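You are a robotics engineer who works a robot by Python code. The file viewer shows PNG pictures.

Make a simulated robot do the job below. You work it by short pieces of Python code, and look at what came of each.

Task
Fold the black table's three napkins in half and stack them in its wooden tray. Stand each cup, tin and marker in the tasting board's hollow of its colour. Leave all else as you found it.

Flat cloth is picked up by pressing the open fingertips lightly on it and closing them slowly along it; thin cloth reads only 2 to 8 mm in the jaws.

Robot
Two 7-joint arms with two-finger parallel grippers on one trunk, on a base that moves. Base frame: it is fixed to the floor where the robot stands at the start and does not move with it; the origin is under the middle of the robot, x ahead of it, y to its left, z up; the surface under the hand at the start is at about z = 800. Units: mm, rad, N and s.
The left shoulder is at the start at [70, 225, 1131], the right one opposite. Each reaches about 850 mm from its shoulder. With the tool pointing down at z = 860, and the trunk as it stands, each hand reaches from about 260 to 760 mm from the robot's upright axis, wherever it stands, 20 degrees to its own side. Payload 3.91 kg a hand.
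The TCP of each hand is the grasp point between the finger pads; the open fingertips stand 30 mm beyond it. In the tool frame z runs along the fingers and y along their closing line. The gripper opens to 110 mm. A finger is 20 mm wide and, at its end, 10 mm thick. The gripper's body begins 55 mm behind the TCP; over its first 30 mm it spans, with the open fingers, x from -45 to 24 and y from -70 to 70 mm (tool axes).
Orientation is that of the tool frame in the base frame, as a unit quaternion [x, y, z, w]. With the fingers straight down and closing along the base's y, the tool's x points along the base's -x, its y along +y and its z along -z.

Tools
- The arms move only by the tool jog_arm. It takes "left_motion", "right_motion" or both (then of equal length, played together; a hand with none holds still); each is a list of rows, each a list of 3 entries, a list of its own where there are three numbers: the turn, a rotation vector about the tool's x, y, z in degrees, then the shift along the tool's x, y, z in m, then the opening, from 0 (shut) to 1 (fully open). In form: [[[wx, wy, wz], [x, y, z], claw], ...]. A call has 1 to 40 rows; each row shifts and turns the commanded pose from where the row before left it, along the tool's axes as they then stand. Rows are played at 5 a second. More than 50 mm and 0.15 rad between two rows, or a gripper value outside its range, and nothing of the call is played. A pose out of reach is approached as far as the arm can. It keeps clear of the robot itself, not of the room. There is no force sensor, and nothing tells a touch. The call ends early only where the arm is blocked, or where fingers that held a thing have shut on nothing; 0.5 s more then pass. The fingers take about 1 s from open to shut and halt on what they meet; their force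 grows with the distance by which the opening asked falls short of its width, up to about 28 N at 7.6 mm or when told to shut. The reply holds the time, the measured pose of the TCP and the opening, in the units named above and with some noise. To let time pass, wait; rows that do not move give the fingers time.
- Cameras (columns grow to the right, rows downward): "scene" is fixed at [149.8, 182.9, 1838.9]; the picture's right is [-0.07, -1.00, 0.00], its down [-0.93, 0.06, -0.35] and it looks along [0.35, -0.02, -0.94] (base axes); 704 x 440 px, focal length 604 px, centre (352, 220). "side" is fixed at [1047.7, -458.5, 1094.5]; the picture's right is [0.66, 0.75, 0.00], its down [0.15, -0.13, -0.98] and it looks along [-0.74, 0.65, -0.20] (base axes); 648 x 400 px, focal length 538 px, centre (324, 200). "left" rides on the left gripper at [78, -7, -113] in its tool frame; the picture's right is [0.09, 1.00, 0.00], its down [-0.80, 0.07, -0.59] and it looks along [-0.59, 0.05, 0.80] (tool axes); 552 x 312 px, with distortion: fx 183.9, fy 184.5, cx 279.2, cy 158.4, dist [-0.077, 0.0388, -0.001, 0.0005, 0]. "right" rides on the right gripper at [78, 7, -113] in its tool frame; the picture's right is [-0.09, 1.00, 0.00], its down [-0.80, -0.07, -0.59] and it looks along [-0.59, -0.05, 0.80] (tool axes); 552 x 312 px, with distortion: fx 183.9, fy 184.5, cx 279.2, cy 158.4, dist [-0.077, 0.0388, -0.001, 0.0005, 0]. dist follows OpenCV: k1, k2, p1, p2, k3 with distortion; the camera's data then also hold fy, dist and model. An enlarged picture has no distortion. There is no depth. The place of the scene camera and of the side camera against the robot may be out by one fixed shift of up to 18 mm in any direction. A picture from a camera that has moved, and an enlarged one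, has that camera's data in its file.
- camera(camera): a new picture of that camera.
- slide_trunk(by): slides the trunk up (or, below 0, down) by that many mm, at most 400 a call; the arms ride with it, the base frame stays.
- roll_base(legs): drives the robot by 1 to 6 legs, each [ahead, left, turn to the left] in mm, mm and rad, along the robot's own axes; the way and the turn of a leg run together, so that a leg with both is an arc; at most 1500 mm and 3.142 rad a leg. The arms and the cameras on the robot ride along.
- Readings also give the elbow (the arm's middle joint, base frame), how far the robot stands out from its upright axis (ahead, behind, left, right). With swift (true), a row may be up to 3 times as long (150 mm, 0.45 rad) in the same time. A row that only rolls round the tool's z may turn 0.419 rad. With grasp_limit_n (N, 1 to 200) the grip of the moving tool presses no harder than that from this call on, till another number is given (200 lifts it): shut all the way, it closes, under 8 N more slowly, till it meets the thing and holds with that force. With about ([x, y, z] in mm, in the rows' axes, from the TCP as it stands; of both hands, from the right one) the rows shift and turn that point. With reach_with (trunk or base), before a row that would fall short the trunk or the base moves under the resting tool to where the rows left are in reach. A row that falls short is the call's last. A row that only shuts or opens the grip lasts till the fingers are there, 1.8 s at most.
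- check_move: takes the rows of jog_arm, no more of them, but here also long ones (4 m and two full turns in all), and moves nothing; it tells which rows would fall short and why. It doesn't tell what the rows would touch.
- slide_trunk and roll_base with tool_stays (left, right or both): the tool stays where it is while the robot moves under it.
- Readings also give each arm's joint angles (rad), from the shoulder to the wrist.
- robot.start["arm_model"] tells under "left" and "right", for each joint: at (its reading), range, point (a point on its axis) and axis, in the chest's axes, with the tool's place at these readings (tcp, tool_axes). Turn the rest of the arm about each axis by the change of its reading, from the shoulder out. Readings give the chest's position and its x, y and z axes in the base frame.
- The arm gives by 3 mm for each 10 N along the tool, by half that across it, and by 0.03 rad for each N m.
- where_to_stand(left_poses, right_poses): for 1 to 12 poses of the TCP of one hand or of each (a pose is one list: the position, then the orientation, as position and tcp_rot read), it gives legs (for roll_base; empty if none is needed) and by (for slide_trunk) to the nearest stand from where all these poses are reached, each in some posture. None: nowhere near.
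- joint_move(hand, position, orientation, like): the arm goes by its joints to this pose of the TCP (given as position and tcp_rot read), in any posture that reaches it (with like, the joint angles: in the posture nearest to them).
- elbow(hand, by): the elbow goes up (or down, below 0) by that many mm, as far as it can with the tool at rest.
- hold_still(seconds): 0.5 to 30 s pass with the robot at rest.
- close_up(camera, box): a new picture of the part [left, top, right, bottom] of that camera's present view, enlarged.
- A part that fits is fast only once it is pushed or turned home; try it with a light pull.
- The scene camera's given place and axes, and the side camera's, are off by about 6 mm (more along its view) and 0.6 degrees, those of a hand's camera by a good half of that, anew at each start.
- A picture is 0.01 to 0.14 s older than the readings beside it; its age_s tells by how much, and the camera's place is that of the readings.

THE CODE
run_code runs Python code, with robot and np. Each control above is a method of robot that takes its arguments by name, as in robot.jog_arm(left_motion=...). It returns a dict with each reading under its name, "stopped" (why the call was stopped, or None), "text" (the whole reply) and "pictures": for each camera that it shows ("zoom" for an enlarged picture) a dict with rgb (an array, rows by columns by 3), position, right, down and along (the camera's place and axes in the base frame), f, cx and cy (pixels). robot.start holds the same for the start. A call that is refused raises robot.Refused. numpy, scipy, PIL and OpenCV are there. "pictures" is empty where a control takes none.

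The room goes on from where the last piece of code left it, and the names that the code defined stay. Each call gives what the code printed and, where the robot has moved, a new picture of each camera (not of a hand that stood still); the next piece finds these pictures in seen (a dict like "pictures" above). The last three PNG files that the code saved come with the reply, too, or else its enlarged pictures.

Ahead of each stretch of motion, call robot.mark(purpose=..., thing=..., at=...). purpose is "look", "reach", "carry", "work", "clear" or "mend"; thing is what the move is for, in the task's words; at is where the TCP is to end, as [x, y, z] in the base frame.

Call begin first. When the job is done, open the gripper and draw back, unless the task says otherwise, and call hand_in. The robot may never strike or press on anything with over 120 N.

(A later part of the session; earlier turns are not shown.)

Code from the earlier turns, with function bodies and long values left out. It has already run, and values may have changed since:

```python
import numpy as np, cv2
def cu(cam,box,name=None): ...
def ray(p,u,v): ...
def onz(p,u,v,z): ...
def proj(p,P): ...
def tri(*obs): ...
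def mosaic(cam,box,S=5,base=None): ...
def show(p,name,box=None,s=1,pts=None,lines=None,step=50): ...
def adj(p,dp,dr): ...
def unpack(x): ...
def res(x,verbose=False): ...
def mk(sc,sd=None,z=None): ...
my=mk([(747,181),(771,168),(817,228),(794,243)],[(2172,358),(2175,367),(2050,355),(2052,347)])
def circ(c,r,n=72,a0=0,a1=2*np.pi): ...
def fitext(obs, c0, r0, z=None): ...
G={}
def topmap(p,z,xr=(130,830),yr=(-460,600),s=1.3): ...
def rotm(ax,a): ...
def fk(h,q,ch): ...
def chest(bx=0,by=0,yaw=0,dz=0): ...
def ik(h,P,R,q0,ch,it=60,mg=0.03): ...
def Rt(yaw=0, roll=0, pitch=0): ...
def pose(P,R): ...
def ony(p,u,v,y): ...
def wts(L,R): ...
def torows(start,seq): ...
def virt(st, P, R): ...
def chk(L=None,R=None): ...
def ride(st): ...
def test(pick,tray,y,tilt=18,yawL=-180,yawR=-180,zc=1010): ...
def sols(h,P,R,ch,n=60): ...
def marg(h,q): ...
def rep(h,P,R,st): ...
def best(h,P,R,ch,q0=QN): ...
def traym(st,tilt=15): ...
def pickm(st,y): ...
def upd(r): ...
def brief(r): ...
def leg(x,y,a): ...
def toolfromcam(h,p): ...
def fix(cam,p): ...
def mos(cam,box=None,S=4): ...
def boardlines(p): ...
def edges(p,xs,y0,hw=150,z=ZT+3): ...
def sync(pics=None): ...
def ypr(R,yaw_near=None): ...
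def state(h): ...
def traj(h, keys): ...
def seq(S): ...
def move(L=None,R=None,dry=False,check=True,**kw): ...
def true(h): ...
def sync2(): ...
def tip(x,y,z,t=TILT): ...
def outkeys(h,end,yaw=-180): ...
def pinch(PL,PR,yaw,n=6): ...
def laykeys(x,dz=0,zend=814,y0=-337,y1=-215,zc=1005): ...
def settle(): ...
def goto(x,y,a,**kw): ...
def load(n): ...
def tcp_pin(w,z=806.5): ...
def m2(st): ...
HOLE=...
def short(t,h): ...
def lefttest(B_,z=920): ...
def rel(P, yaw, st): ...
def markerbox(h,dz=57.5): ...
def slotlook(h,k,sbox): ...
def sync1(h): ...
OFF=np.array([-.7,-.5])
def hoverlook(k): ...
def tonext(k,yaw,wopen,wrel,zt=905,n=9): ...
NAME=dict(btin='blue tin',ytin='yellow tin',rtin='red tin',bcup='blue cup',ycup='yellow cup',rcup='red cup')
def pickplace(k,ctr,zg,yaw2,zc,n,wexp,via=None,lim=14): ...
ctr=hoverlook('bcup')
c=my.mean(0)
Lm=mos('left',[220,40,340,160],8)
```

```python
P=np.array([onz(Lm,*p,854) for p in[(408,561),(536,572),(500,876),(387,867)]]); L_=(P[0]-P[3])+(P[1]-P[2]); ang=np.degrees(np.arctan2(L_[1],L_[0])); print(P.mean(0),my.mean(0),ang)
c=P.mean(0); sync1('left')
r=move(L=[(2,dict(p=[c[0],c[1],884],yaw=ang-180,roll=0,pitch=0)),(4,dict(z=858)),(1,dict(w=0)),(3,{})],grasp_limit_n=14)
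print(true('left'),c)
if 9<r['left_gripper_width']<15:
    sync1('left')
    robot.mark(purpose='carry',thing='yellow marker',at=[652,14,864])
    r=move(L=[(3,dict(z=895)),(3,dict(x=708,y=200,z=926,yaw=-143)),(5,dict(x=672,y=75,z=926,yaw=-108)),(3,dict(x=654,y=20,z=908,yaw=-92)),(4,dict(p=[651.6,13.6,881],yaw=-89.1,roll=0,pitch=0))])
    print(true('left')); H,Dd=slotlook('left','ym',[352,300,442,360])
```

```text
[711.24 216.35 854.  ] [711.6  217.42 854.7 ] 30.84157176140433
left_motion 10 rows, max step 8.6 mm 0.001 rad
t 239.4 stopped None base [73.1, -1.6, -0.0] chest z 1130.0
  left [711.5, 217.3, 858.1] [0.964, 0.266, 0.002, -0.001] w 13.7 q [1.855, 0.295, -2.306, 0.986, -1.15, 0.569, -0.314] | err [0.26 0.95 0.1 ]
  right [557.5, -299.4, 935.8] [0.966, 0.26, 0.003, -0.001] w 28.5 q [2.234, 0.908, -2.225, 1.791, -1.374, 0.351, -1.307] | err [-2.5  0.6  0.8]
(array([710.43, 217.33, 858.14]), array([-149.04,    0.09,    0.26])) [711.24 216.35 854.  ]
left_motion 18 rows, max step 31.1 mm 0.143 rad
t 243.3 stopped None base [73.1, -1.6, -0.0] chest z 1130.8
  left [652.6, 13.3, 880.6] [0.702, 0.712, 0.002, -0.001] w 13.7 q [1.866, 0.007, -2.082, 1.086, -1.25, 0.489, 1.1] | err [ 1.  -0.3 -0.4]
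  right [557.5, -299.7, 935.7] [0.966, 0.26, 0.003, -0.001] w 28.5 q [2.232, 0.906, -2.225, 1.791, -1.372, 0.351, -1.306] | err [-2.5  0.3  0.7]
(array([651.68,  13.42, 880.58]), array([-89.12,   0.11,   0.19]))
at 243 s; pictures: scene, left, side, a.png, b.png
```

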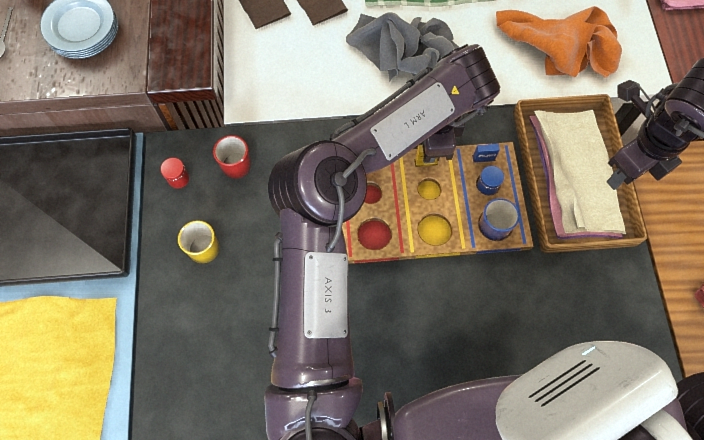

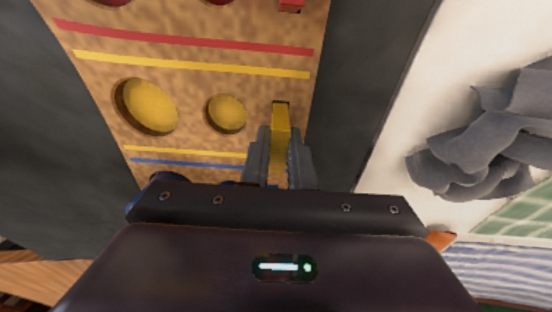

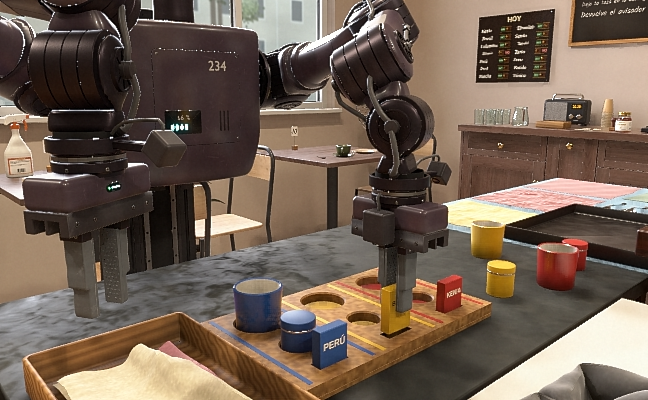

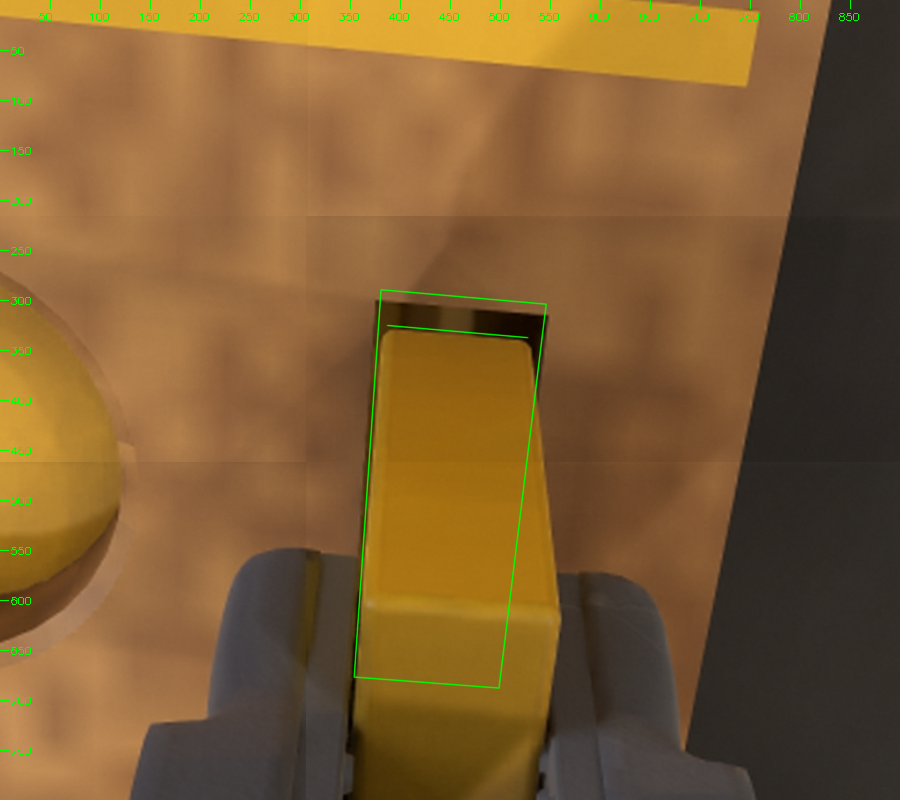

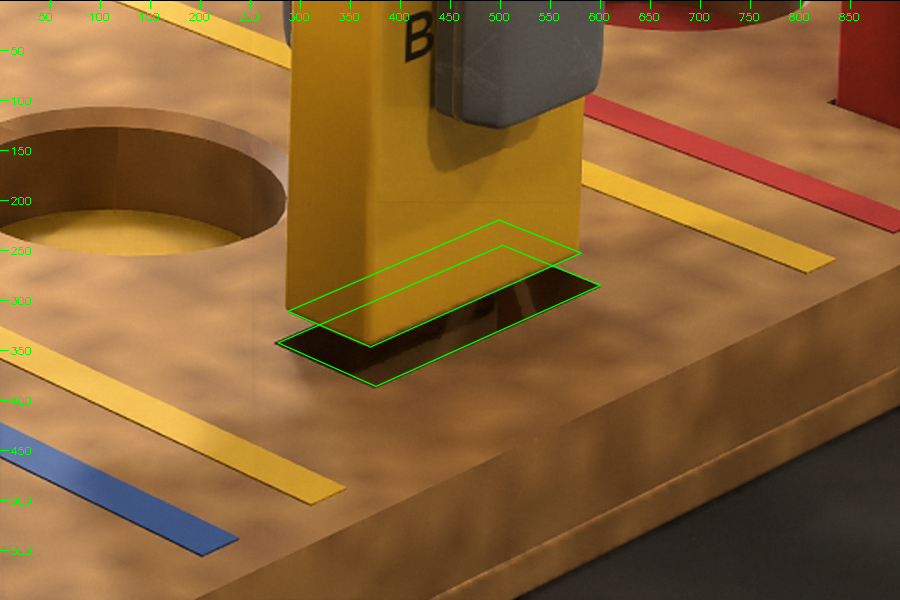

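```python
s=state('left')
r=move(L=[(2,dict(x=s[0]+.5,z=s[2]-1.5)),(6,dict(z=s[2]-17.2))])
t=true('left'); print(t)
Dd=mos('side',[352,280,442,360],8); show(Dd,'b.png')
if t[0][2]<865.2:
    sync1('left')
    r=tonext('ytin',-150,62,28,zt=908,n=10)
    ctr=hoverlook('ytin')
```

```text
left_motion 8 rows, max step 3.6 mm 0.000 rad
t 245.3 stopped None base [73.1, -1.6, -0.0] chest z 1130.8
  left [652.9, 13.5, 863.5] [0.702, 0.712, 0.002, -0.001] w 13.7 q [1.833, 0.003, -2.089, 1.075, -1.229, 0.466, 1.101] | err [ 0.8 -0.1 -0.3]
  right [557.4, -299.7, 935.8] [0.966, 0.26, 0.003, -0.001] w 28.5 q [2.232, 0.906, -2.225, 1.791, -1.372, 0.351, -1.306] | err [-2.6  0.3  0.8]
(array([651.97,  13.64, 863.57]), array([-89.17,   0.12,   0.17]))
left_motion 23 rows, max step 29.9 mm 0.122 rad
t 250.7 stopped None base [73.1, -1.6, -0.0] chest z 1129.8
  left [640.0, 269.5, 887.2] [0.965, 0.261, 0.0, -0.002] w 61.2 q [2.042, 0.611, -2.288, 1.426, -1.197, 0.435, -0.284] | err [ 0.52  0.17 -0.02]
  right [557.4, -299.1, 936.1] [0.966, 0.26, 0.003, -0.001] w 28.5 q [2.234, 0.908, -2.225, 1.791, -1.374, 0.353, -1.309] | err [-2.6  0.9  1.1]
ytin model [640.18 269.83] seen [640.27 269.2 ] points 71 inliers 48
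at 251 s; pictures: scene, left, side, b.png, a.png
```

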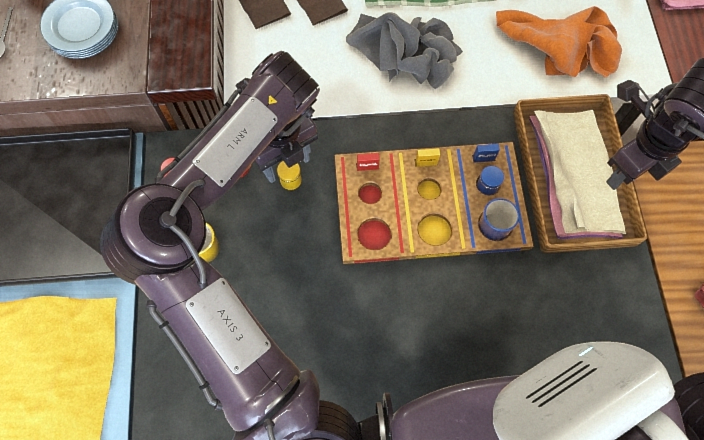

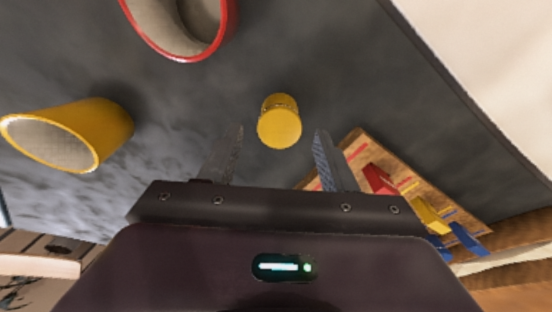

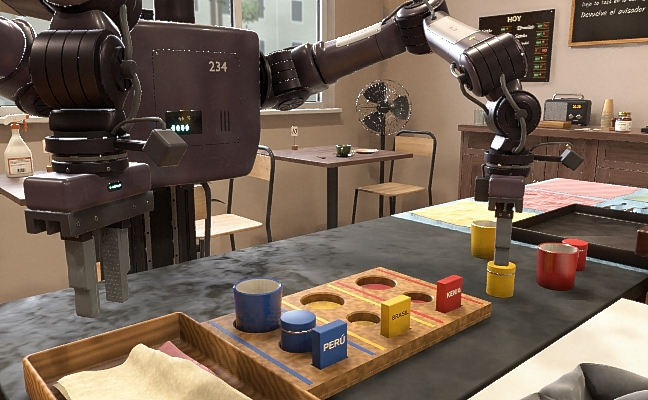

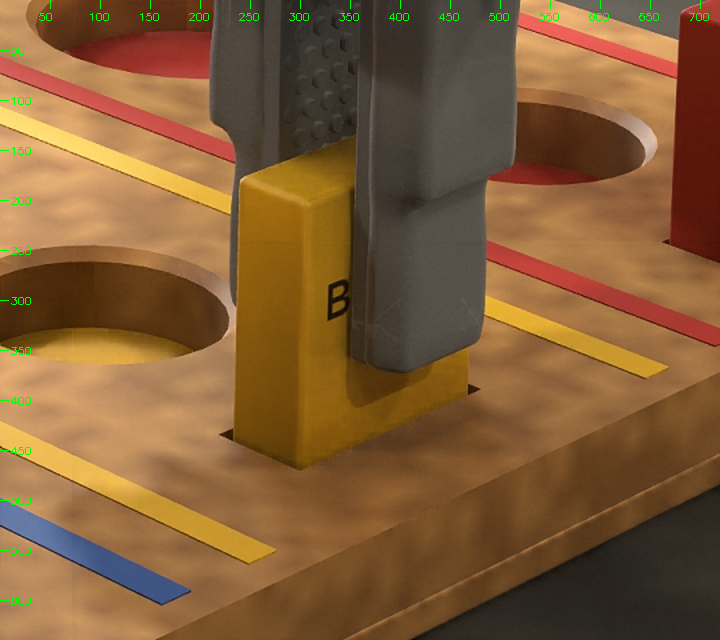

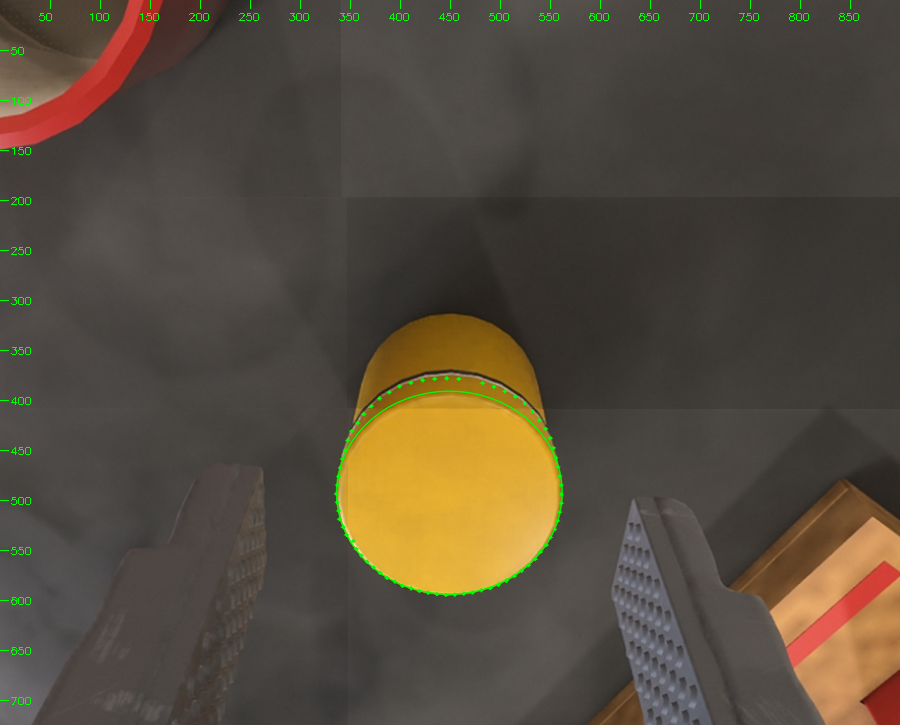

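```python
B=pickplace('ytin',ctr,853,-175,918,9,41,via=[608,150])
show(mos('side',[300,260,440,360],6),'b.png')
if B is not None and B[2]<807.2:
    sync1('left')
    r=tonext('ycup',-180,82,56,zt=906,n=13)
    if r: ctr=hoverlook('ycup')
```

```text
left_motion 10 rows, max step 8.0 mm 0.001 rad
t 254.9 stopped None base [73.1, -1.6, -0.0] chest z 1131.0
  left [641.5, 269.2, 853.0] [0.967, 0.256, -0.001, 0.001] w 39.8 q [1.93, 0.628, -2.225, 1.395, -1.183, 0.36, -0.311] | err [1.23 0.   0.  ]
  right [557.3, -298.9, 936.1] [0.966, 0.26, 0.003, -0.001] w 28.5 q [2.232, 0.908, -2.227, 1.791, -1.372, 0.351, -1.307] | err [-2.7  1.1  1.1]
bottom in tool [-0.02 -0.22 52.65]
left_motion 18 rows, max step 36.2 mm 0.061 rad
t 259.5 stopped None base [73.1, -1.6, -0.0] chest z 1130.7
  left [599.1, 12.4, 874.3] [0.999, 0.044, -0.002, -0.001] w 39.8 q [1.911, 0.117, -2.046, 1.395, -1.201, 0.405, -0.211] | err [ 1.88 -0.4  -1.2 ]
  right [557.5, -299.7, 935.7] [0.966, 0.26, 0.002, -0.002] w 28.5 q [2.232, 0.906, -2.225, 1.791, -1.372, 0.351, -1.307] | err [-2.5  0.3  0.7]
bottom now [597.89  12.19 821.64] hole [597.2  12.8]
left_motion 8 rows, max step 3.3 mm 0.000 rad
t 261.3 stopped None base [73.1, -1.6, -0.0] chest z 1130.8
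  left [598.3, 12.6, 859.0] [0.999, 0.044, -0.002, 0.0] w 39.8 q [1.881, 0.115, -2.056, 1.391, -1.18, 0.38, -0.208] | err [ 1.56 -0.63 -0.06]
  right [557.3, -299.7, 935.9] [0.966, 0.26, 0.003, -0.001] w 28.5 q [2.232, 0.906, -2.225, 1.791, -1.372, 0.351, -1.307] | err [-2.7  0.3  0.9]
seated bottom [597.05  12.43 806.23]
left_motion 26 rows, max step 37.1 mm 0.007 rad
t 268.2 stopped None base [73.1, -1.6, -0.0] chest z 1130.1
  left [513.1, 430.1, 902.6] [1.0, 0.002, 0.001, -0.004] w 81.8 q [2.36, 1.246, -2.41, 1.751, -1.452, 0.201, -1.15] | err [-0.37 -0.1   0.83]
  right [557.4, -298.3, 936.2] [0.966, 0.26, 0.003, -0.001] w 28.5 q [2.231, 0.904, -2.227, 1.787, -1.372, 0.353, -1.309] | err [-2.6  1.7  1.2]
ycup model [514.17 430.7 ] seen [513.78 429.99] points 64 inliers 63
at 268 s; pictures: scene, left, side, b.png, a.png
```

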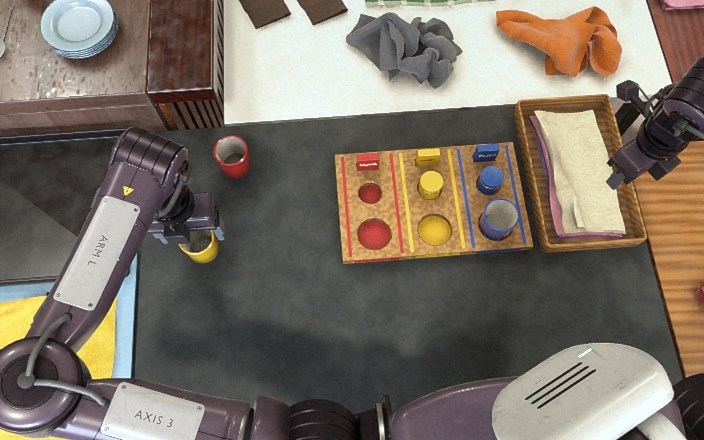

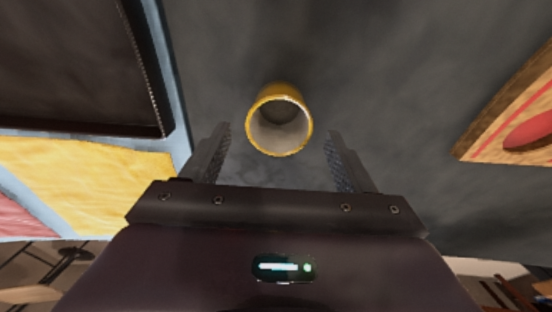

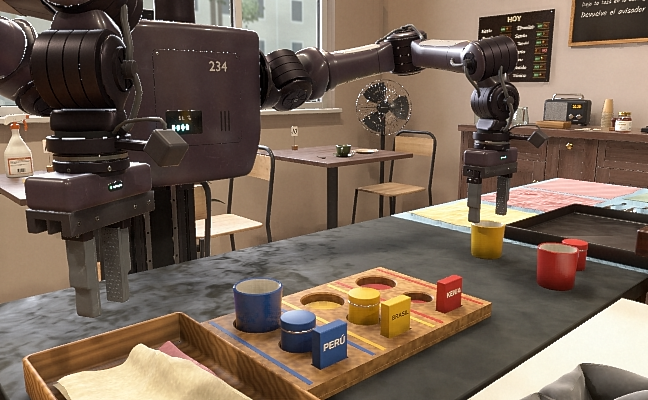

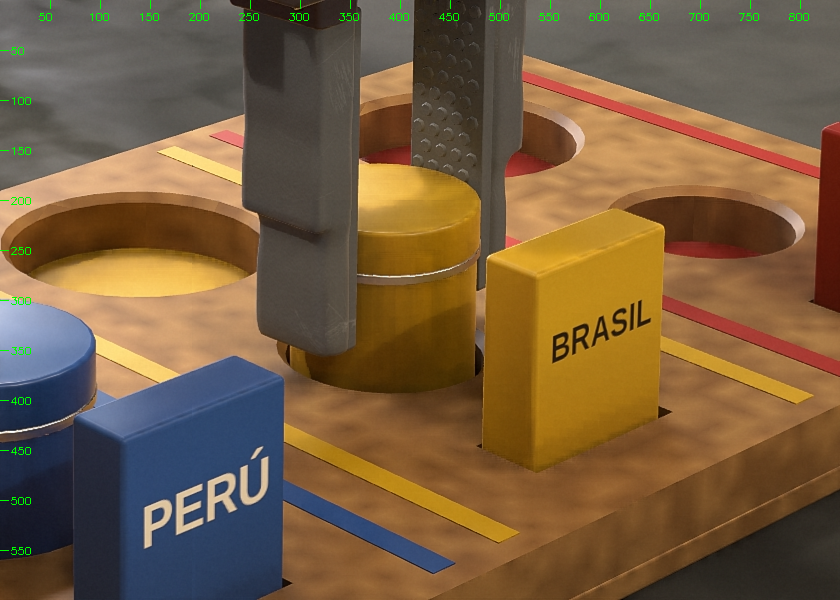

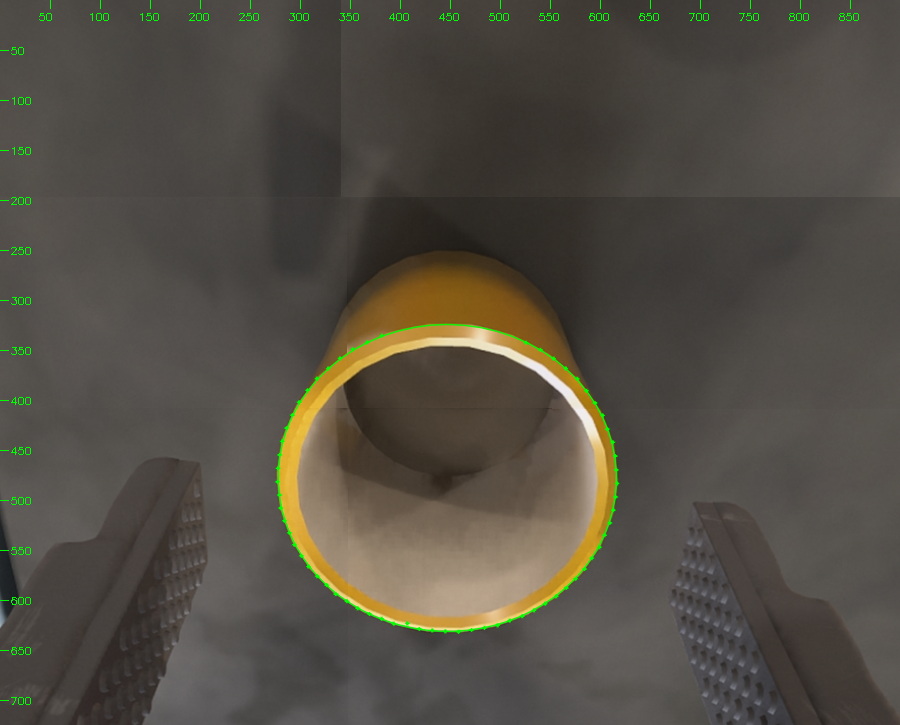

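```python
print(state('left'))
print(ctr)
print(G); print(HOLE); print(OFF)
```

```text
[ 513.47  430.2   901.77 -180.      0.     -0.     82.  ]
[513.78 429.99]
{'rcup': (array([678.28, 372.96, 862.22,  30.83]), np.float64(1.2)), 'bcup': (array([602.28, 328.32, 861.93,  30.9 ]), np.float64(1.5)), 'ycup': (array([514.17, 430.7 , 861.77,  30.9 ]), np.float64(1.3)), 'rtin': (array([657.32, 481.75, 847.24,  20.41]), np.float64(1.1)), 'ytin': (array([640.18, 269.83, 847.22,  20.65]), np.float64(1.2)), 'btin': (array([555.57, 230.12, 847.21,  20.47]), np.float64(1.5)), 'rC': (array([516.26, 122.23, 818.85,  31.98]), np.float64(2.5)), 'rT': (array([596.4 , 123.36, 818.85,  23.11]), np.float64(3.3)), 'yC': (array([517.79,  11.8 , 818.85,  32.26]), np.float64(1.8)), 'yT': (array([597.87,  13.31, 818.85,  23.2 ]), np.float64(3.4)), 'bC': (array([519.75, -98.42, 818.85,  32.64]), np.float64(0.4)), 'bT': (array([600.05, -97.4 , 818.85,  23.49]), np.float64(0.4))}
{'rcup': [516.3, 122.2], 'ycup': [517.8, 12.0], 'bcup': [519.4, -98.2], 'rtin': [596.4, 123.4], 'ytin': [597.9, 13.3], 'btin': [599.5, -97.1], 'rm': [650.8, 124.2], 'ym': [652.3, 14.1], 'bm': [653.9, -96.3]}
[-0.7 -0.5]
at 268 s; pictures: none, as the robot has not moved
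```

```python
from PIL import Image
for c in ('scene','side'):
    p=robot.camera(camera=c)['pictures'][c]
    im=Image.fromarray(p['rgb']); im=im.resize((im.width*2,im.height*2),Image.LANCZOS); im.save(c+'_now.png')
print(hoverlook('ycup'))
```

```text
ycup model [514.17 430.7 ] seen [513.78 429.99] points 64 inliers 63
[513.78 429.99]
at 268 s; pictures: scene_now.png, side_now.png, a.png
```

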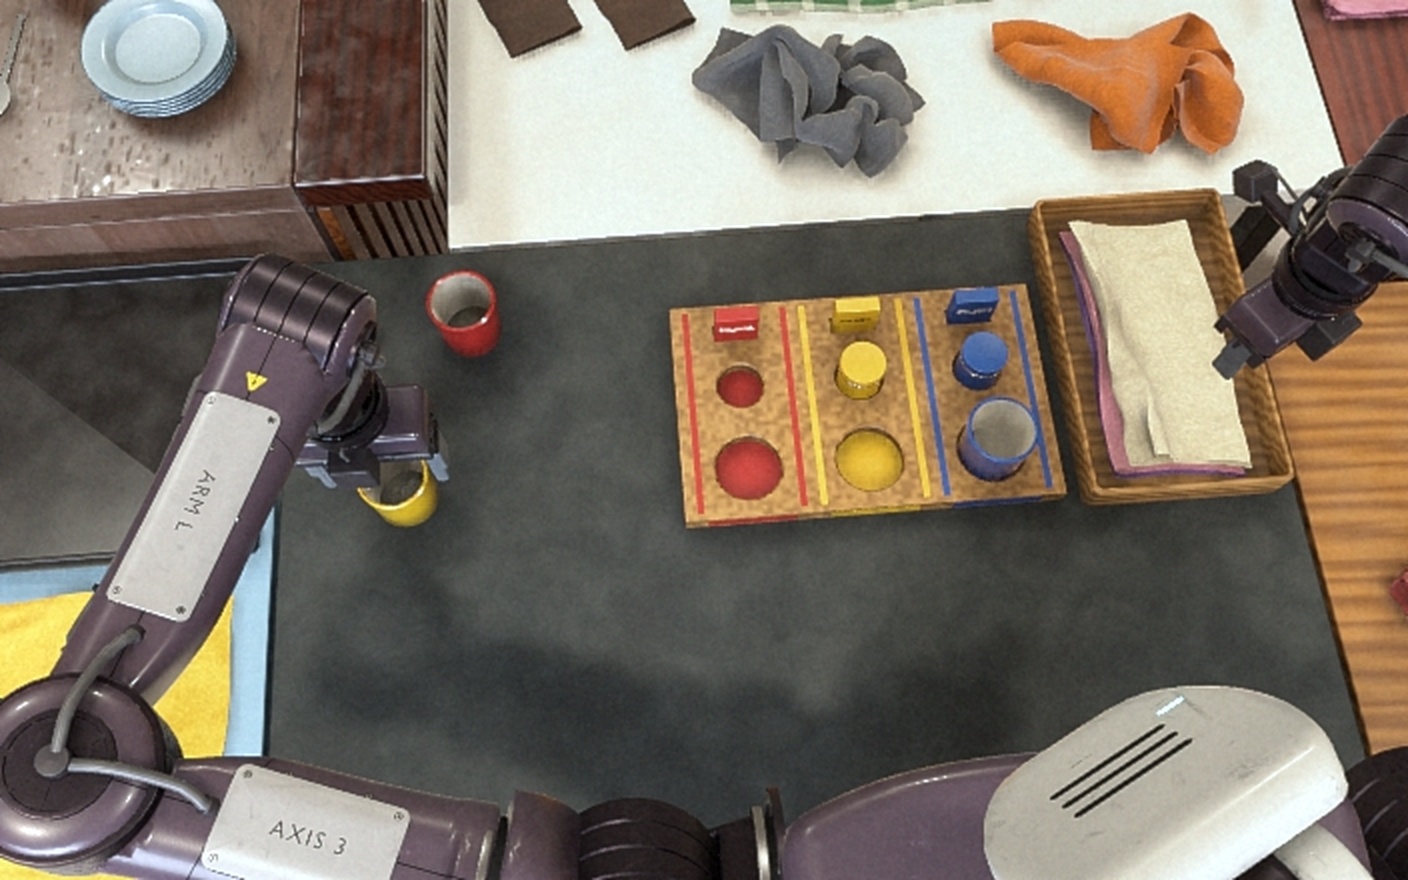

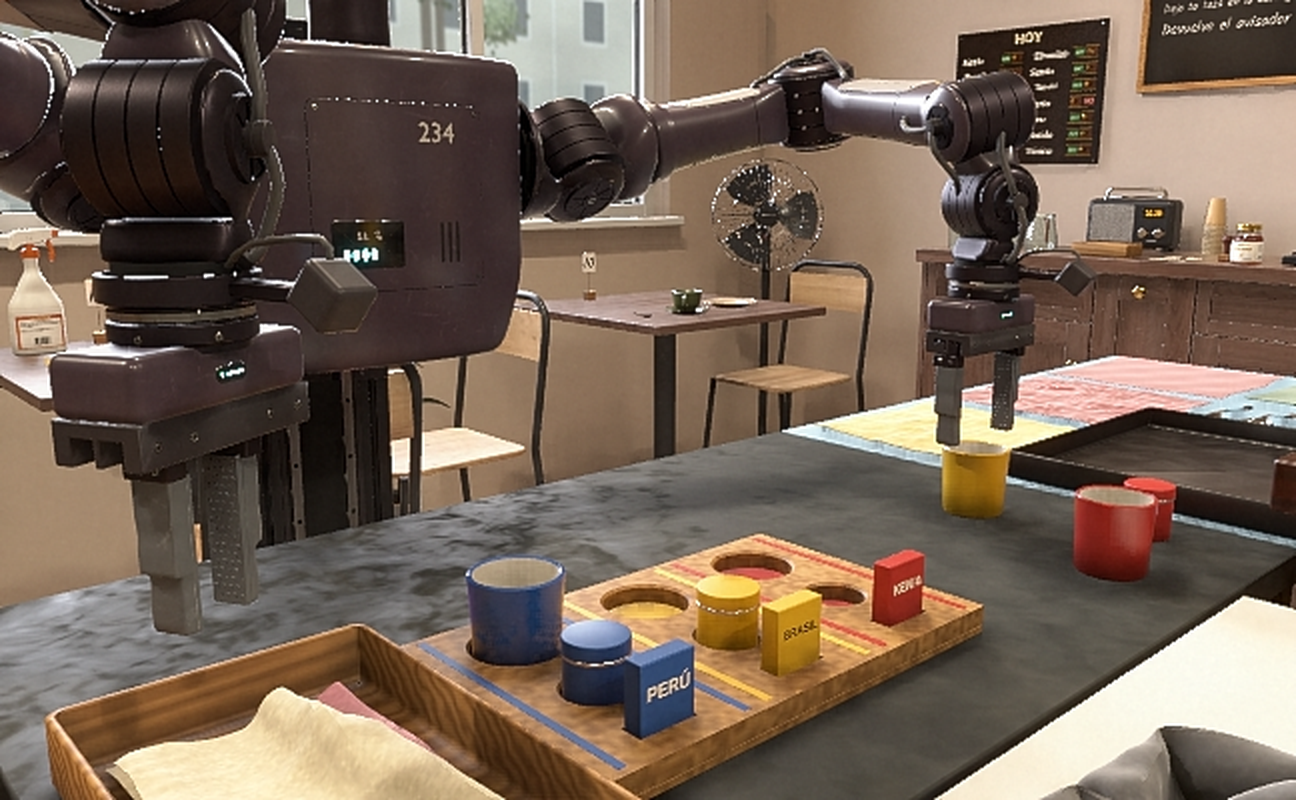

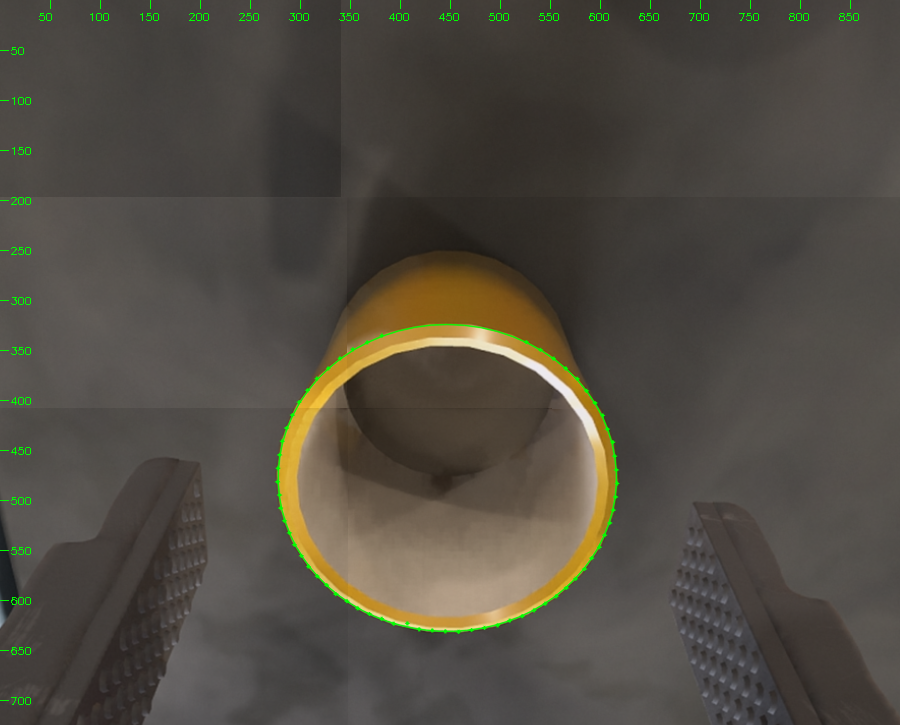

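```python
B=pickplace('ycup',ctr,858,-180,900,13,61)
print(state('left'))
```

```text
left_motion 10 rows, max step 11.5 mm 0.002 rad
t 271.8 stopped None base [73.1, -1.6, -0.0] chest z 1129.8
  left [515.2, 429.8, 857.9] [1.0, 0.001, 0.001, 0.0] w 60.3 q [2.229, 1.25, -2.402, 1.735, -1.34, 0.157, -1.147] | err [ 1.42 -0.19 -0.1 ]
  right [557.4, -298.3, 936.2] [0.966, 0.26, 0.003, -0.001] w 28.5 q [2.232, 0.904, -2.225, 1.787, -1.372, 0.353, -1.309] | err [-2.6  1.7  1.2]
bottom in tool [-0.53 -0.34 57.57]
left_motion 22 rows, max step 41.0 mm 0.001 rad
t 277.1 stopped None base [73.1, -1.6, -0.0] chest z 1129.5
  left [518.2, 11.4, 880.1] [1.0, 0.001, 0.001, -0.002] w 60.3 q [1.951, 0.227, -1.958, 1.751, -1.215, 0.305, -0.061] | err [ 0.57 -0.1  -0.32]
  right [557.5, -299.7, 935.7] [0.966, 0.26, 0.002, -0.002] w 28.5 q [2.234, 0.906, -2.225, 1.789, -1.374, 0.353, -1.307] | err [-2.5  0.3  0.7]
bottom now [516.88  11.42 822.53] hole [517.1  11.5]
left_motion 8 rows, max step 3.5 mm 0.000 rad
t 278.8 stopped None base [73.1, -1.6, -0.0] chest z 1129.6
  left [518.5, 11.7, 863.9] [1.0, 0.001, 0.002, -0.002] w 60.3 q [1.918, 0.222, -1.977, 1.742, -1.194, 0.272, -0.063] | err [0.87 0.2  0.81]
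  right [557.4, -299.6, 935.9] [0.966, 0.26, 0.003, -0.001] w 28.5 q [2.234, 0.906, -2.225, 1.789, -1.374, 0.353, -1.307] | err [-2.6  0.4  0.9]
seated bottom [517.08  11.77 806.25]
[ 517.63   11.5   863.09 -180.      0.     -0.      0.  ]
at 279 s; pictures: scene, left, side
```

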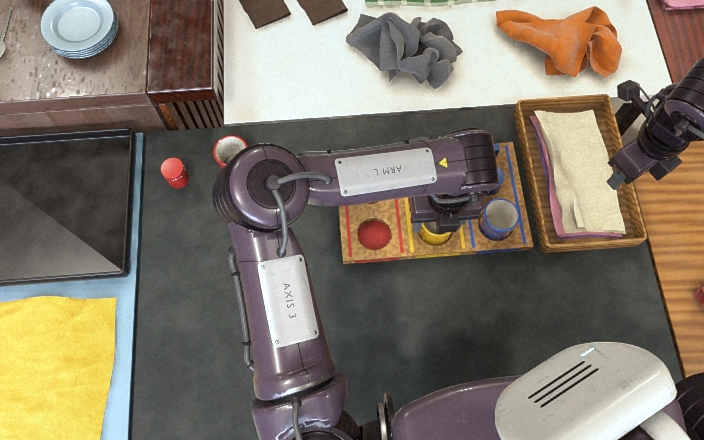

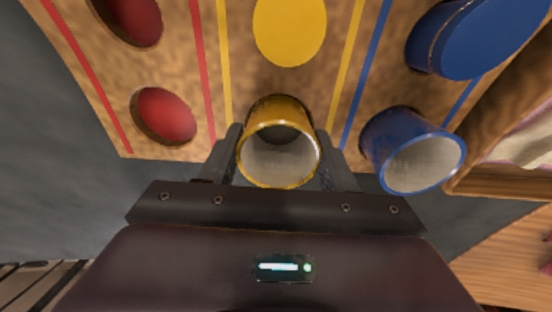

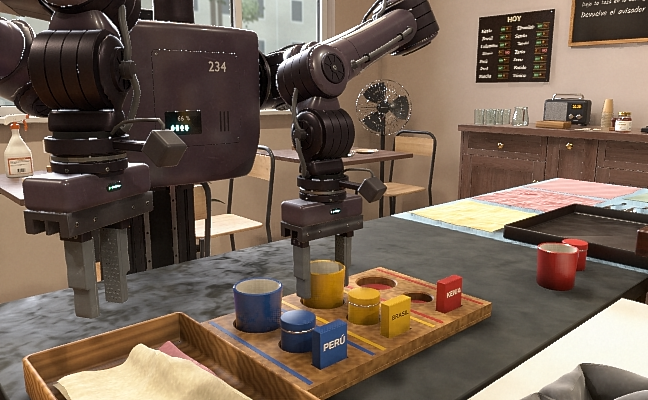

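```python
sync1('left'); r=tonext('rcup',-180,82,76,zt=912,n=12)
if r is not None and not r['stopped']: ctr=hoverlook('rcup')
```

```text
left_motion 25 rows, max step 37.7 mm 0.001 rad
t 285.3 stopped None base [73.1, -1.6, -0.0] chest z 1130.0
  left [679.3, 372.5, 901.2] [1.0, 0.001, 0.002, 0.001] w 82.3 q [2.002, 0.607, -2.381, 1.068, -1.237, 0.565, -1.154] | err [ 1.72  0.04 -1.02]
  right [557.5, -298.8, 936.0] [0.966, 0.26, 0.003, -0.001] w 28.5 q [2.234, 0.908, -2.225, 1.791, -1.374, 0.353, -1.307] | err [-2.5  1.2  1. ]
rcup model [678.28 372.96] seen [677.97 372.01] points 63 inliers 63
at 285 s; pictures: scene, left, side, a.png
```

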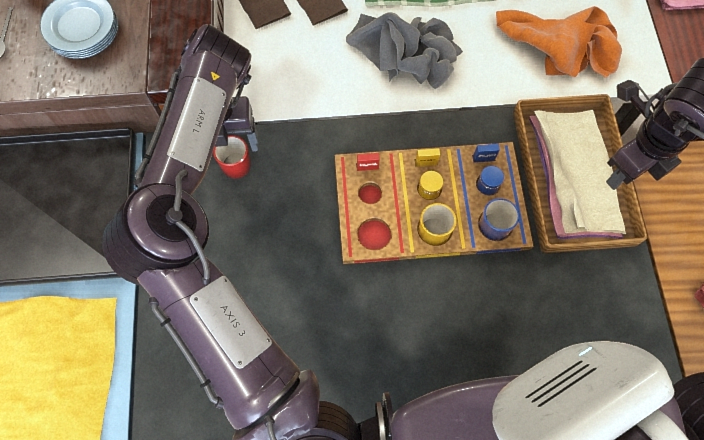

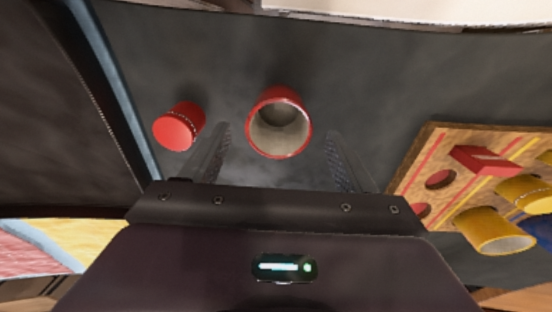

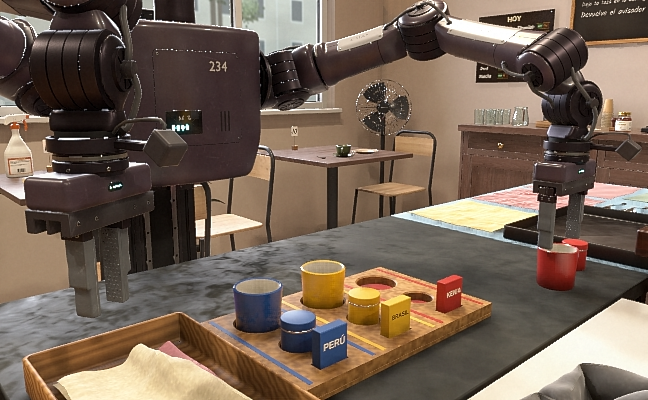

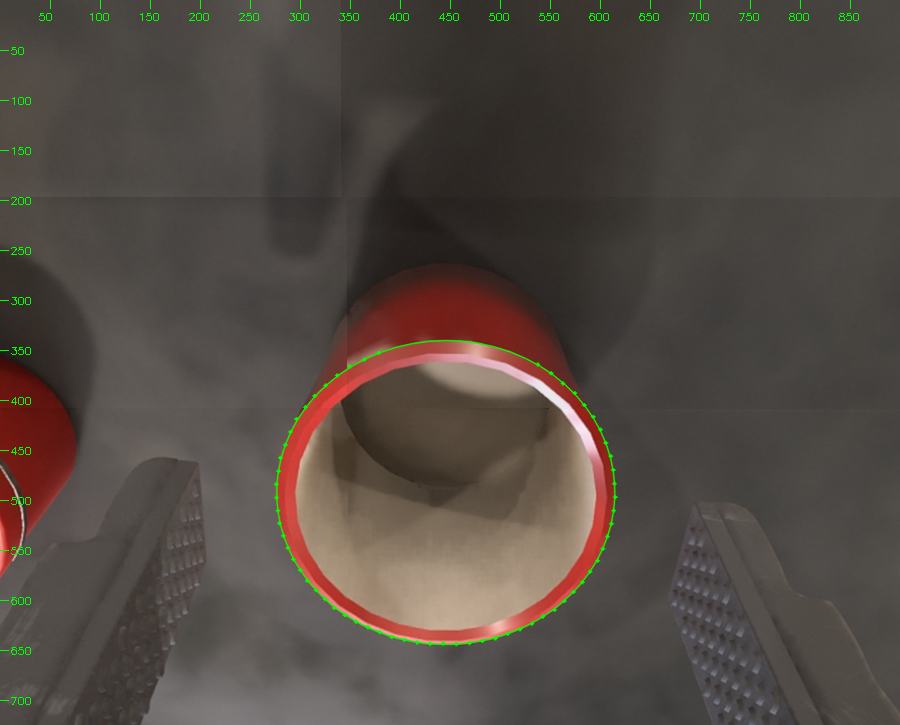

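```python
B=pickplace('rcup',ctr,858,-180,902,10,61)
print(state('left'))
```

```text
left_motion 10 rows, max step 11.0 mm 0.002 rad
t 289.1 stopped None base [73.1, -1.6, -0.0] chest z 1131.2
  left [678.7, 371.6, 857.4] [1.0, 0.0, -0.002, -0.003] w 58.4 q [1.881, 0.623, -2.302, 1.042, -1.215, 0.482, -1.155] | err [ 0.73 -0.41 -0.6 ]
  right [557.5, -298.7, 936.1] [0.966, 0.26, 0.003, -0.001] w 28.5 q [2.232, 0.908, -2.227, 1.791, -1.372, 0.349, -1.307] | err [-2.5  1.3  1.1]
bottom in tool [ 0.58 -0.41 57.06]
left_motion 19 rows, max step 38.4 mm 0.002 rad
t 293.2 stopped None base [73.1, -1.6, -0.0] chest z 1130.5
  left [515.4, 121.6, 879.3] [1.0, 0.0, 0.002, 0.001] w 58.4 q [1.995, 0.569, -2.033, 1.946, -1.229, 0.243, -0.23] | err [ 0.38 -0.1  -0.61]
  right [557.5, -299.3, 935.9] [0.966, 0.26, 0.003, -0.001] w 28.5 q [2.232, 0.906, -2.227, 1.789, -1.372, 0.351, -1.309] | err [-2.5  0.7  0.9]
bottom now [515.03 121.27 822.21] hole [515.6 121.7]
left_motion 8 rows, max step 3.4 mm 0.000 rad
t 294.9 stopped None base [73.1, -1.6, -0.0] chest z 1130.6
  left [515.9, 121.8, 863.4] [1.0, 0.0, 0.001, 0.0] w 58.4 q [1.962, 0.56, -2.049, 1.934, -1.208, 0.209, -0.236] | err [ 0.49 -0.2   0.5 ]
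  right [557.4, -299.3, 935.9] [0.966, 0.26, 0.003, -0.001] w 28.5 q [2.232, 0.906, -2.227, 1.789, -1.372, 0.351, -1.309] | err [-2.6  0.7  0.9]
seated bottom [515.59 121.61 806.42]
[ 515.41  122.    862.9  -180.      0.     -0.      0.  ]
at 295 s; pictures: scene, left, side
```

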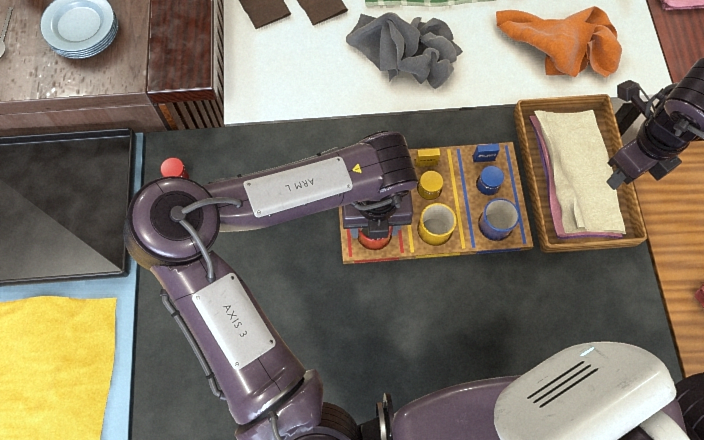

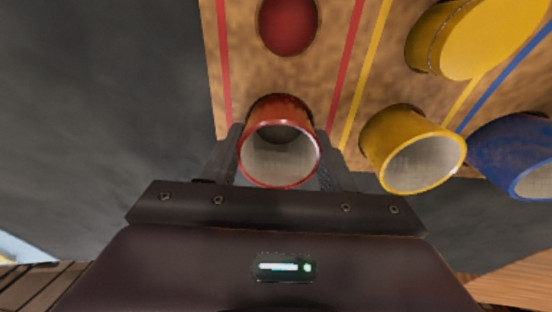

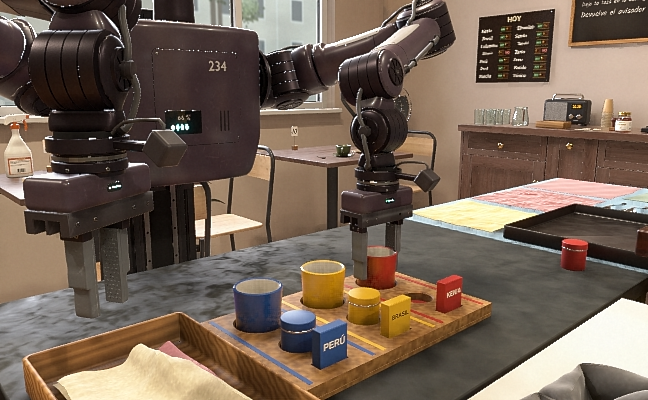

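```python
sync1('left'); r=tonext('rtin',-180,62,76,zt=912,n=12)
if r is not None and not r['stopped']: ctr=hoverlook('rtin')
```

```text
left_motion 25 rows, max step 36.9 mm 0.001 rad
t 300.9 stopped None base [73.1, -1.6, -0.0] chest z 1129.8
  left [658.1, 482.1, 887.6] [1.0, -0.001, 0.0, -0.003] w 61.4 q [1.946, 0.723, -2.423, 0.883, -1.267, 0.583, -1.438] | err [1.48 0.85 0.36]
  right [557.3, -298.5, 936.3] [0.966, 0.26, 0.003, -0.001] w 28.5 q [2.234, 0.908, -2.225, 1.791, -1.374, 0.353, -1.309] | err [-2.7  1.5  1.3]
rtin model [657.32 481.75] seen [657.11 481.09] points 62 inliers 50
at 301 s; pictures: scene, left, side, a.png
```

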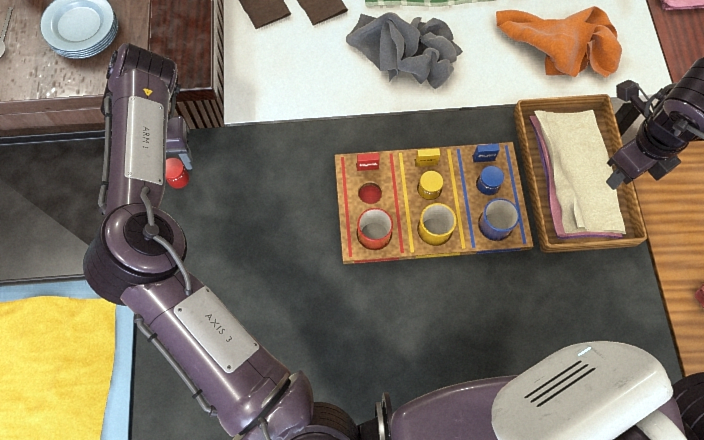

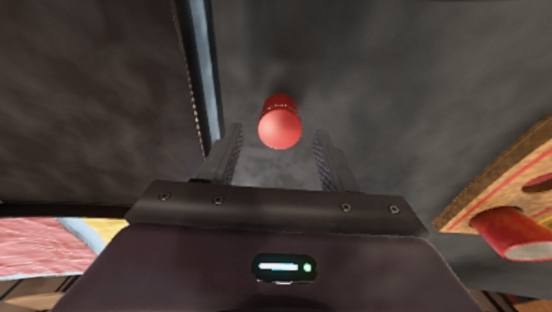

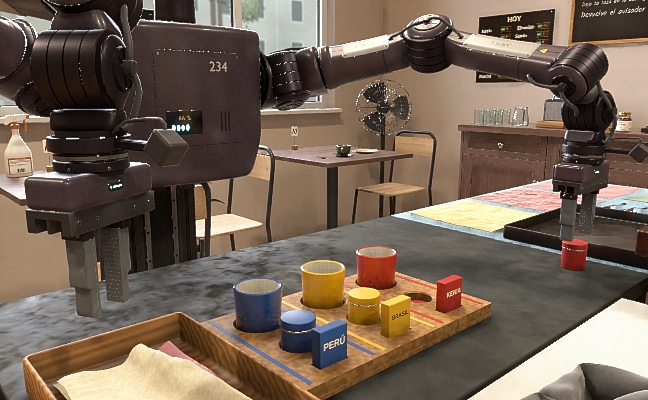

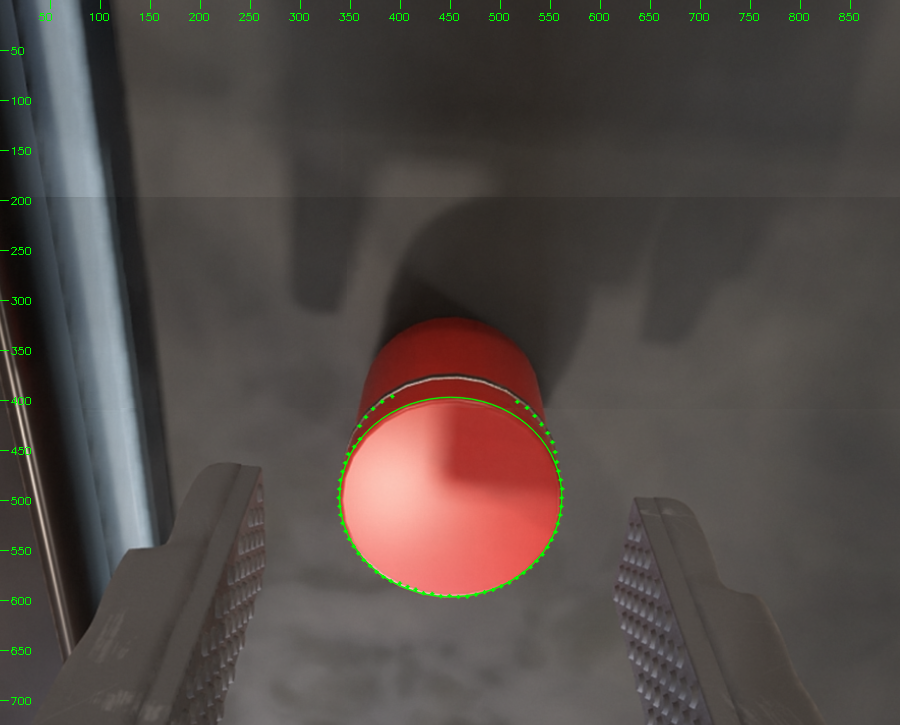

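```python
B=pickplace('rtin',ctr,853,-180,905,12,41,via=[612,285])
print(state('left'))
```

```text
left_motion 10 rows, max step 8.1 mm 0.002 rad
t 304.4 stopped None base [73.1, -1.6, -0.0] chest z 1130.9
  left [658.2, 481.7, 852.5] [1.0, -0.001, 0.001, 0.0] w 39.6 q [1.84, 0.742, -2.33, 0.857, -1.241, 0.518, -1.445] | err [ 1.09  0.61 -0.5 ]
  right [557.5, -298.4, 936.1] [0.966, 0.26, 0.003, -0.001] w 28.5 q [2.232, 0.908, -2.227, 1.791, -1.372, 0.351, -1.307] | err [-2.5  1.6  1.1]
bottom in tool [-0.06  0.46 52.22]
left_motion 21 rows, max step 39.6 mm 0.000 rad
t 309.8 stopped None base [73.1, -1.6, -0.0] chest z 1130.0
  left [597.3, 122.2, 874.9] [1.0, -0.001, 0.001, -0.001] w 39.6 q [1.957, 0.424, -2.093, 1.59, -1.206, 0.337, -0.435] | err [ 1.54 -0.7  -0.17]
  right [557.5, -299.5, 935.8] [0.966, 0.26, 0.003, -0.001] w 28.5 q [2.232, 0.908, -2.225, 1.789, -1.374, 0.353, -1.309] | err [-2.5  0.5  0.8]
bottom now [596.35 122.14 822.58] hole [595.7 122.9]
left_motion 8 rows, max step 3.5 mm 0.000 rad
t 311.8 stopped None base [73.1, -1.6, -0.0] chest z 1130.1
  left [596.5, 122.7, 858.4] [1.0, -0.001, 0.001, -0.001] w 39.6 q [1.923, 0.424, -2.101, 1.587, -1.183, 0.309, -0.435] | err [ 1.2  -0.73  0.71]
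  right [557.2, -299.7, 935.9] [0.966, 0.26, 0.003, -0.001] w 28.5 q [2.232, 0.906, -2.225, 1.789, -1.374, 0.353, -1.309] | err [-2.8  0.3  0.9]
seated bottom [595.6  122.67 806.3 ]
[ 595.3   123.43  857.69 -180.      0.     -0.      0.  ]
at 312 s; pictures: scene, left, side
```

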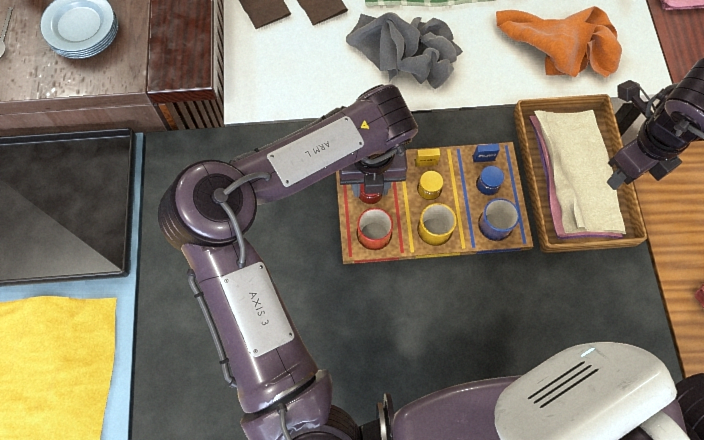

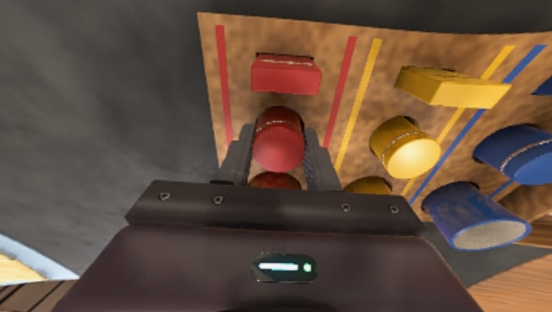

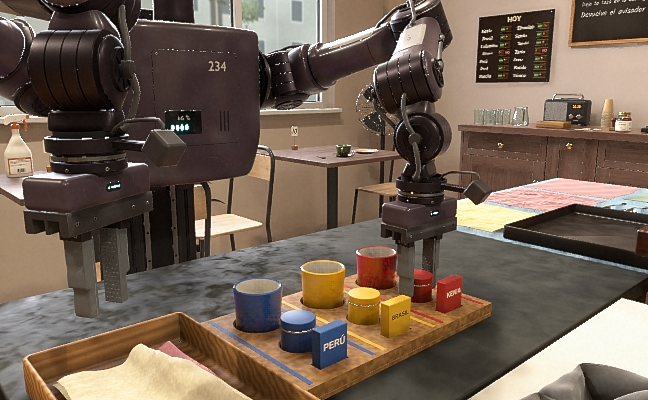

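```python
r=robot.close_up(camera='scene',box=[490,80,670,260]); Image.fromarray(r['pictures']['zoom']['rgb']).save('a.png')
r=robot.close_up(camera='side',box=[0,270,300,400]); Image.fromarray(r['pictures']['zoom']['rgb']).save('b.png')
p=robot.camera(camera='right')['pictures']['right']; im=Image.fromarray(p['rgb']); im.resize((im.width*2,im.height*2),Image.LANCZOS).save('c.png')
print(state('right'))
```

```text
[ 560. -300.  935. -150.    0.   -0.   28.]
at 312 s; pictures: a.png, b.png, c.png
```

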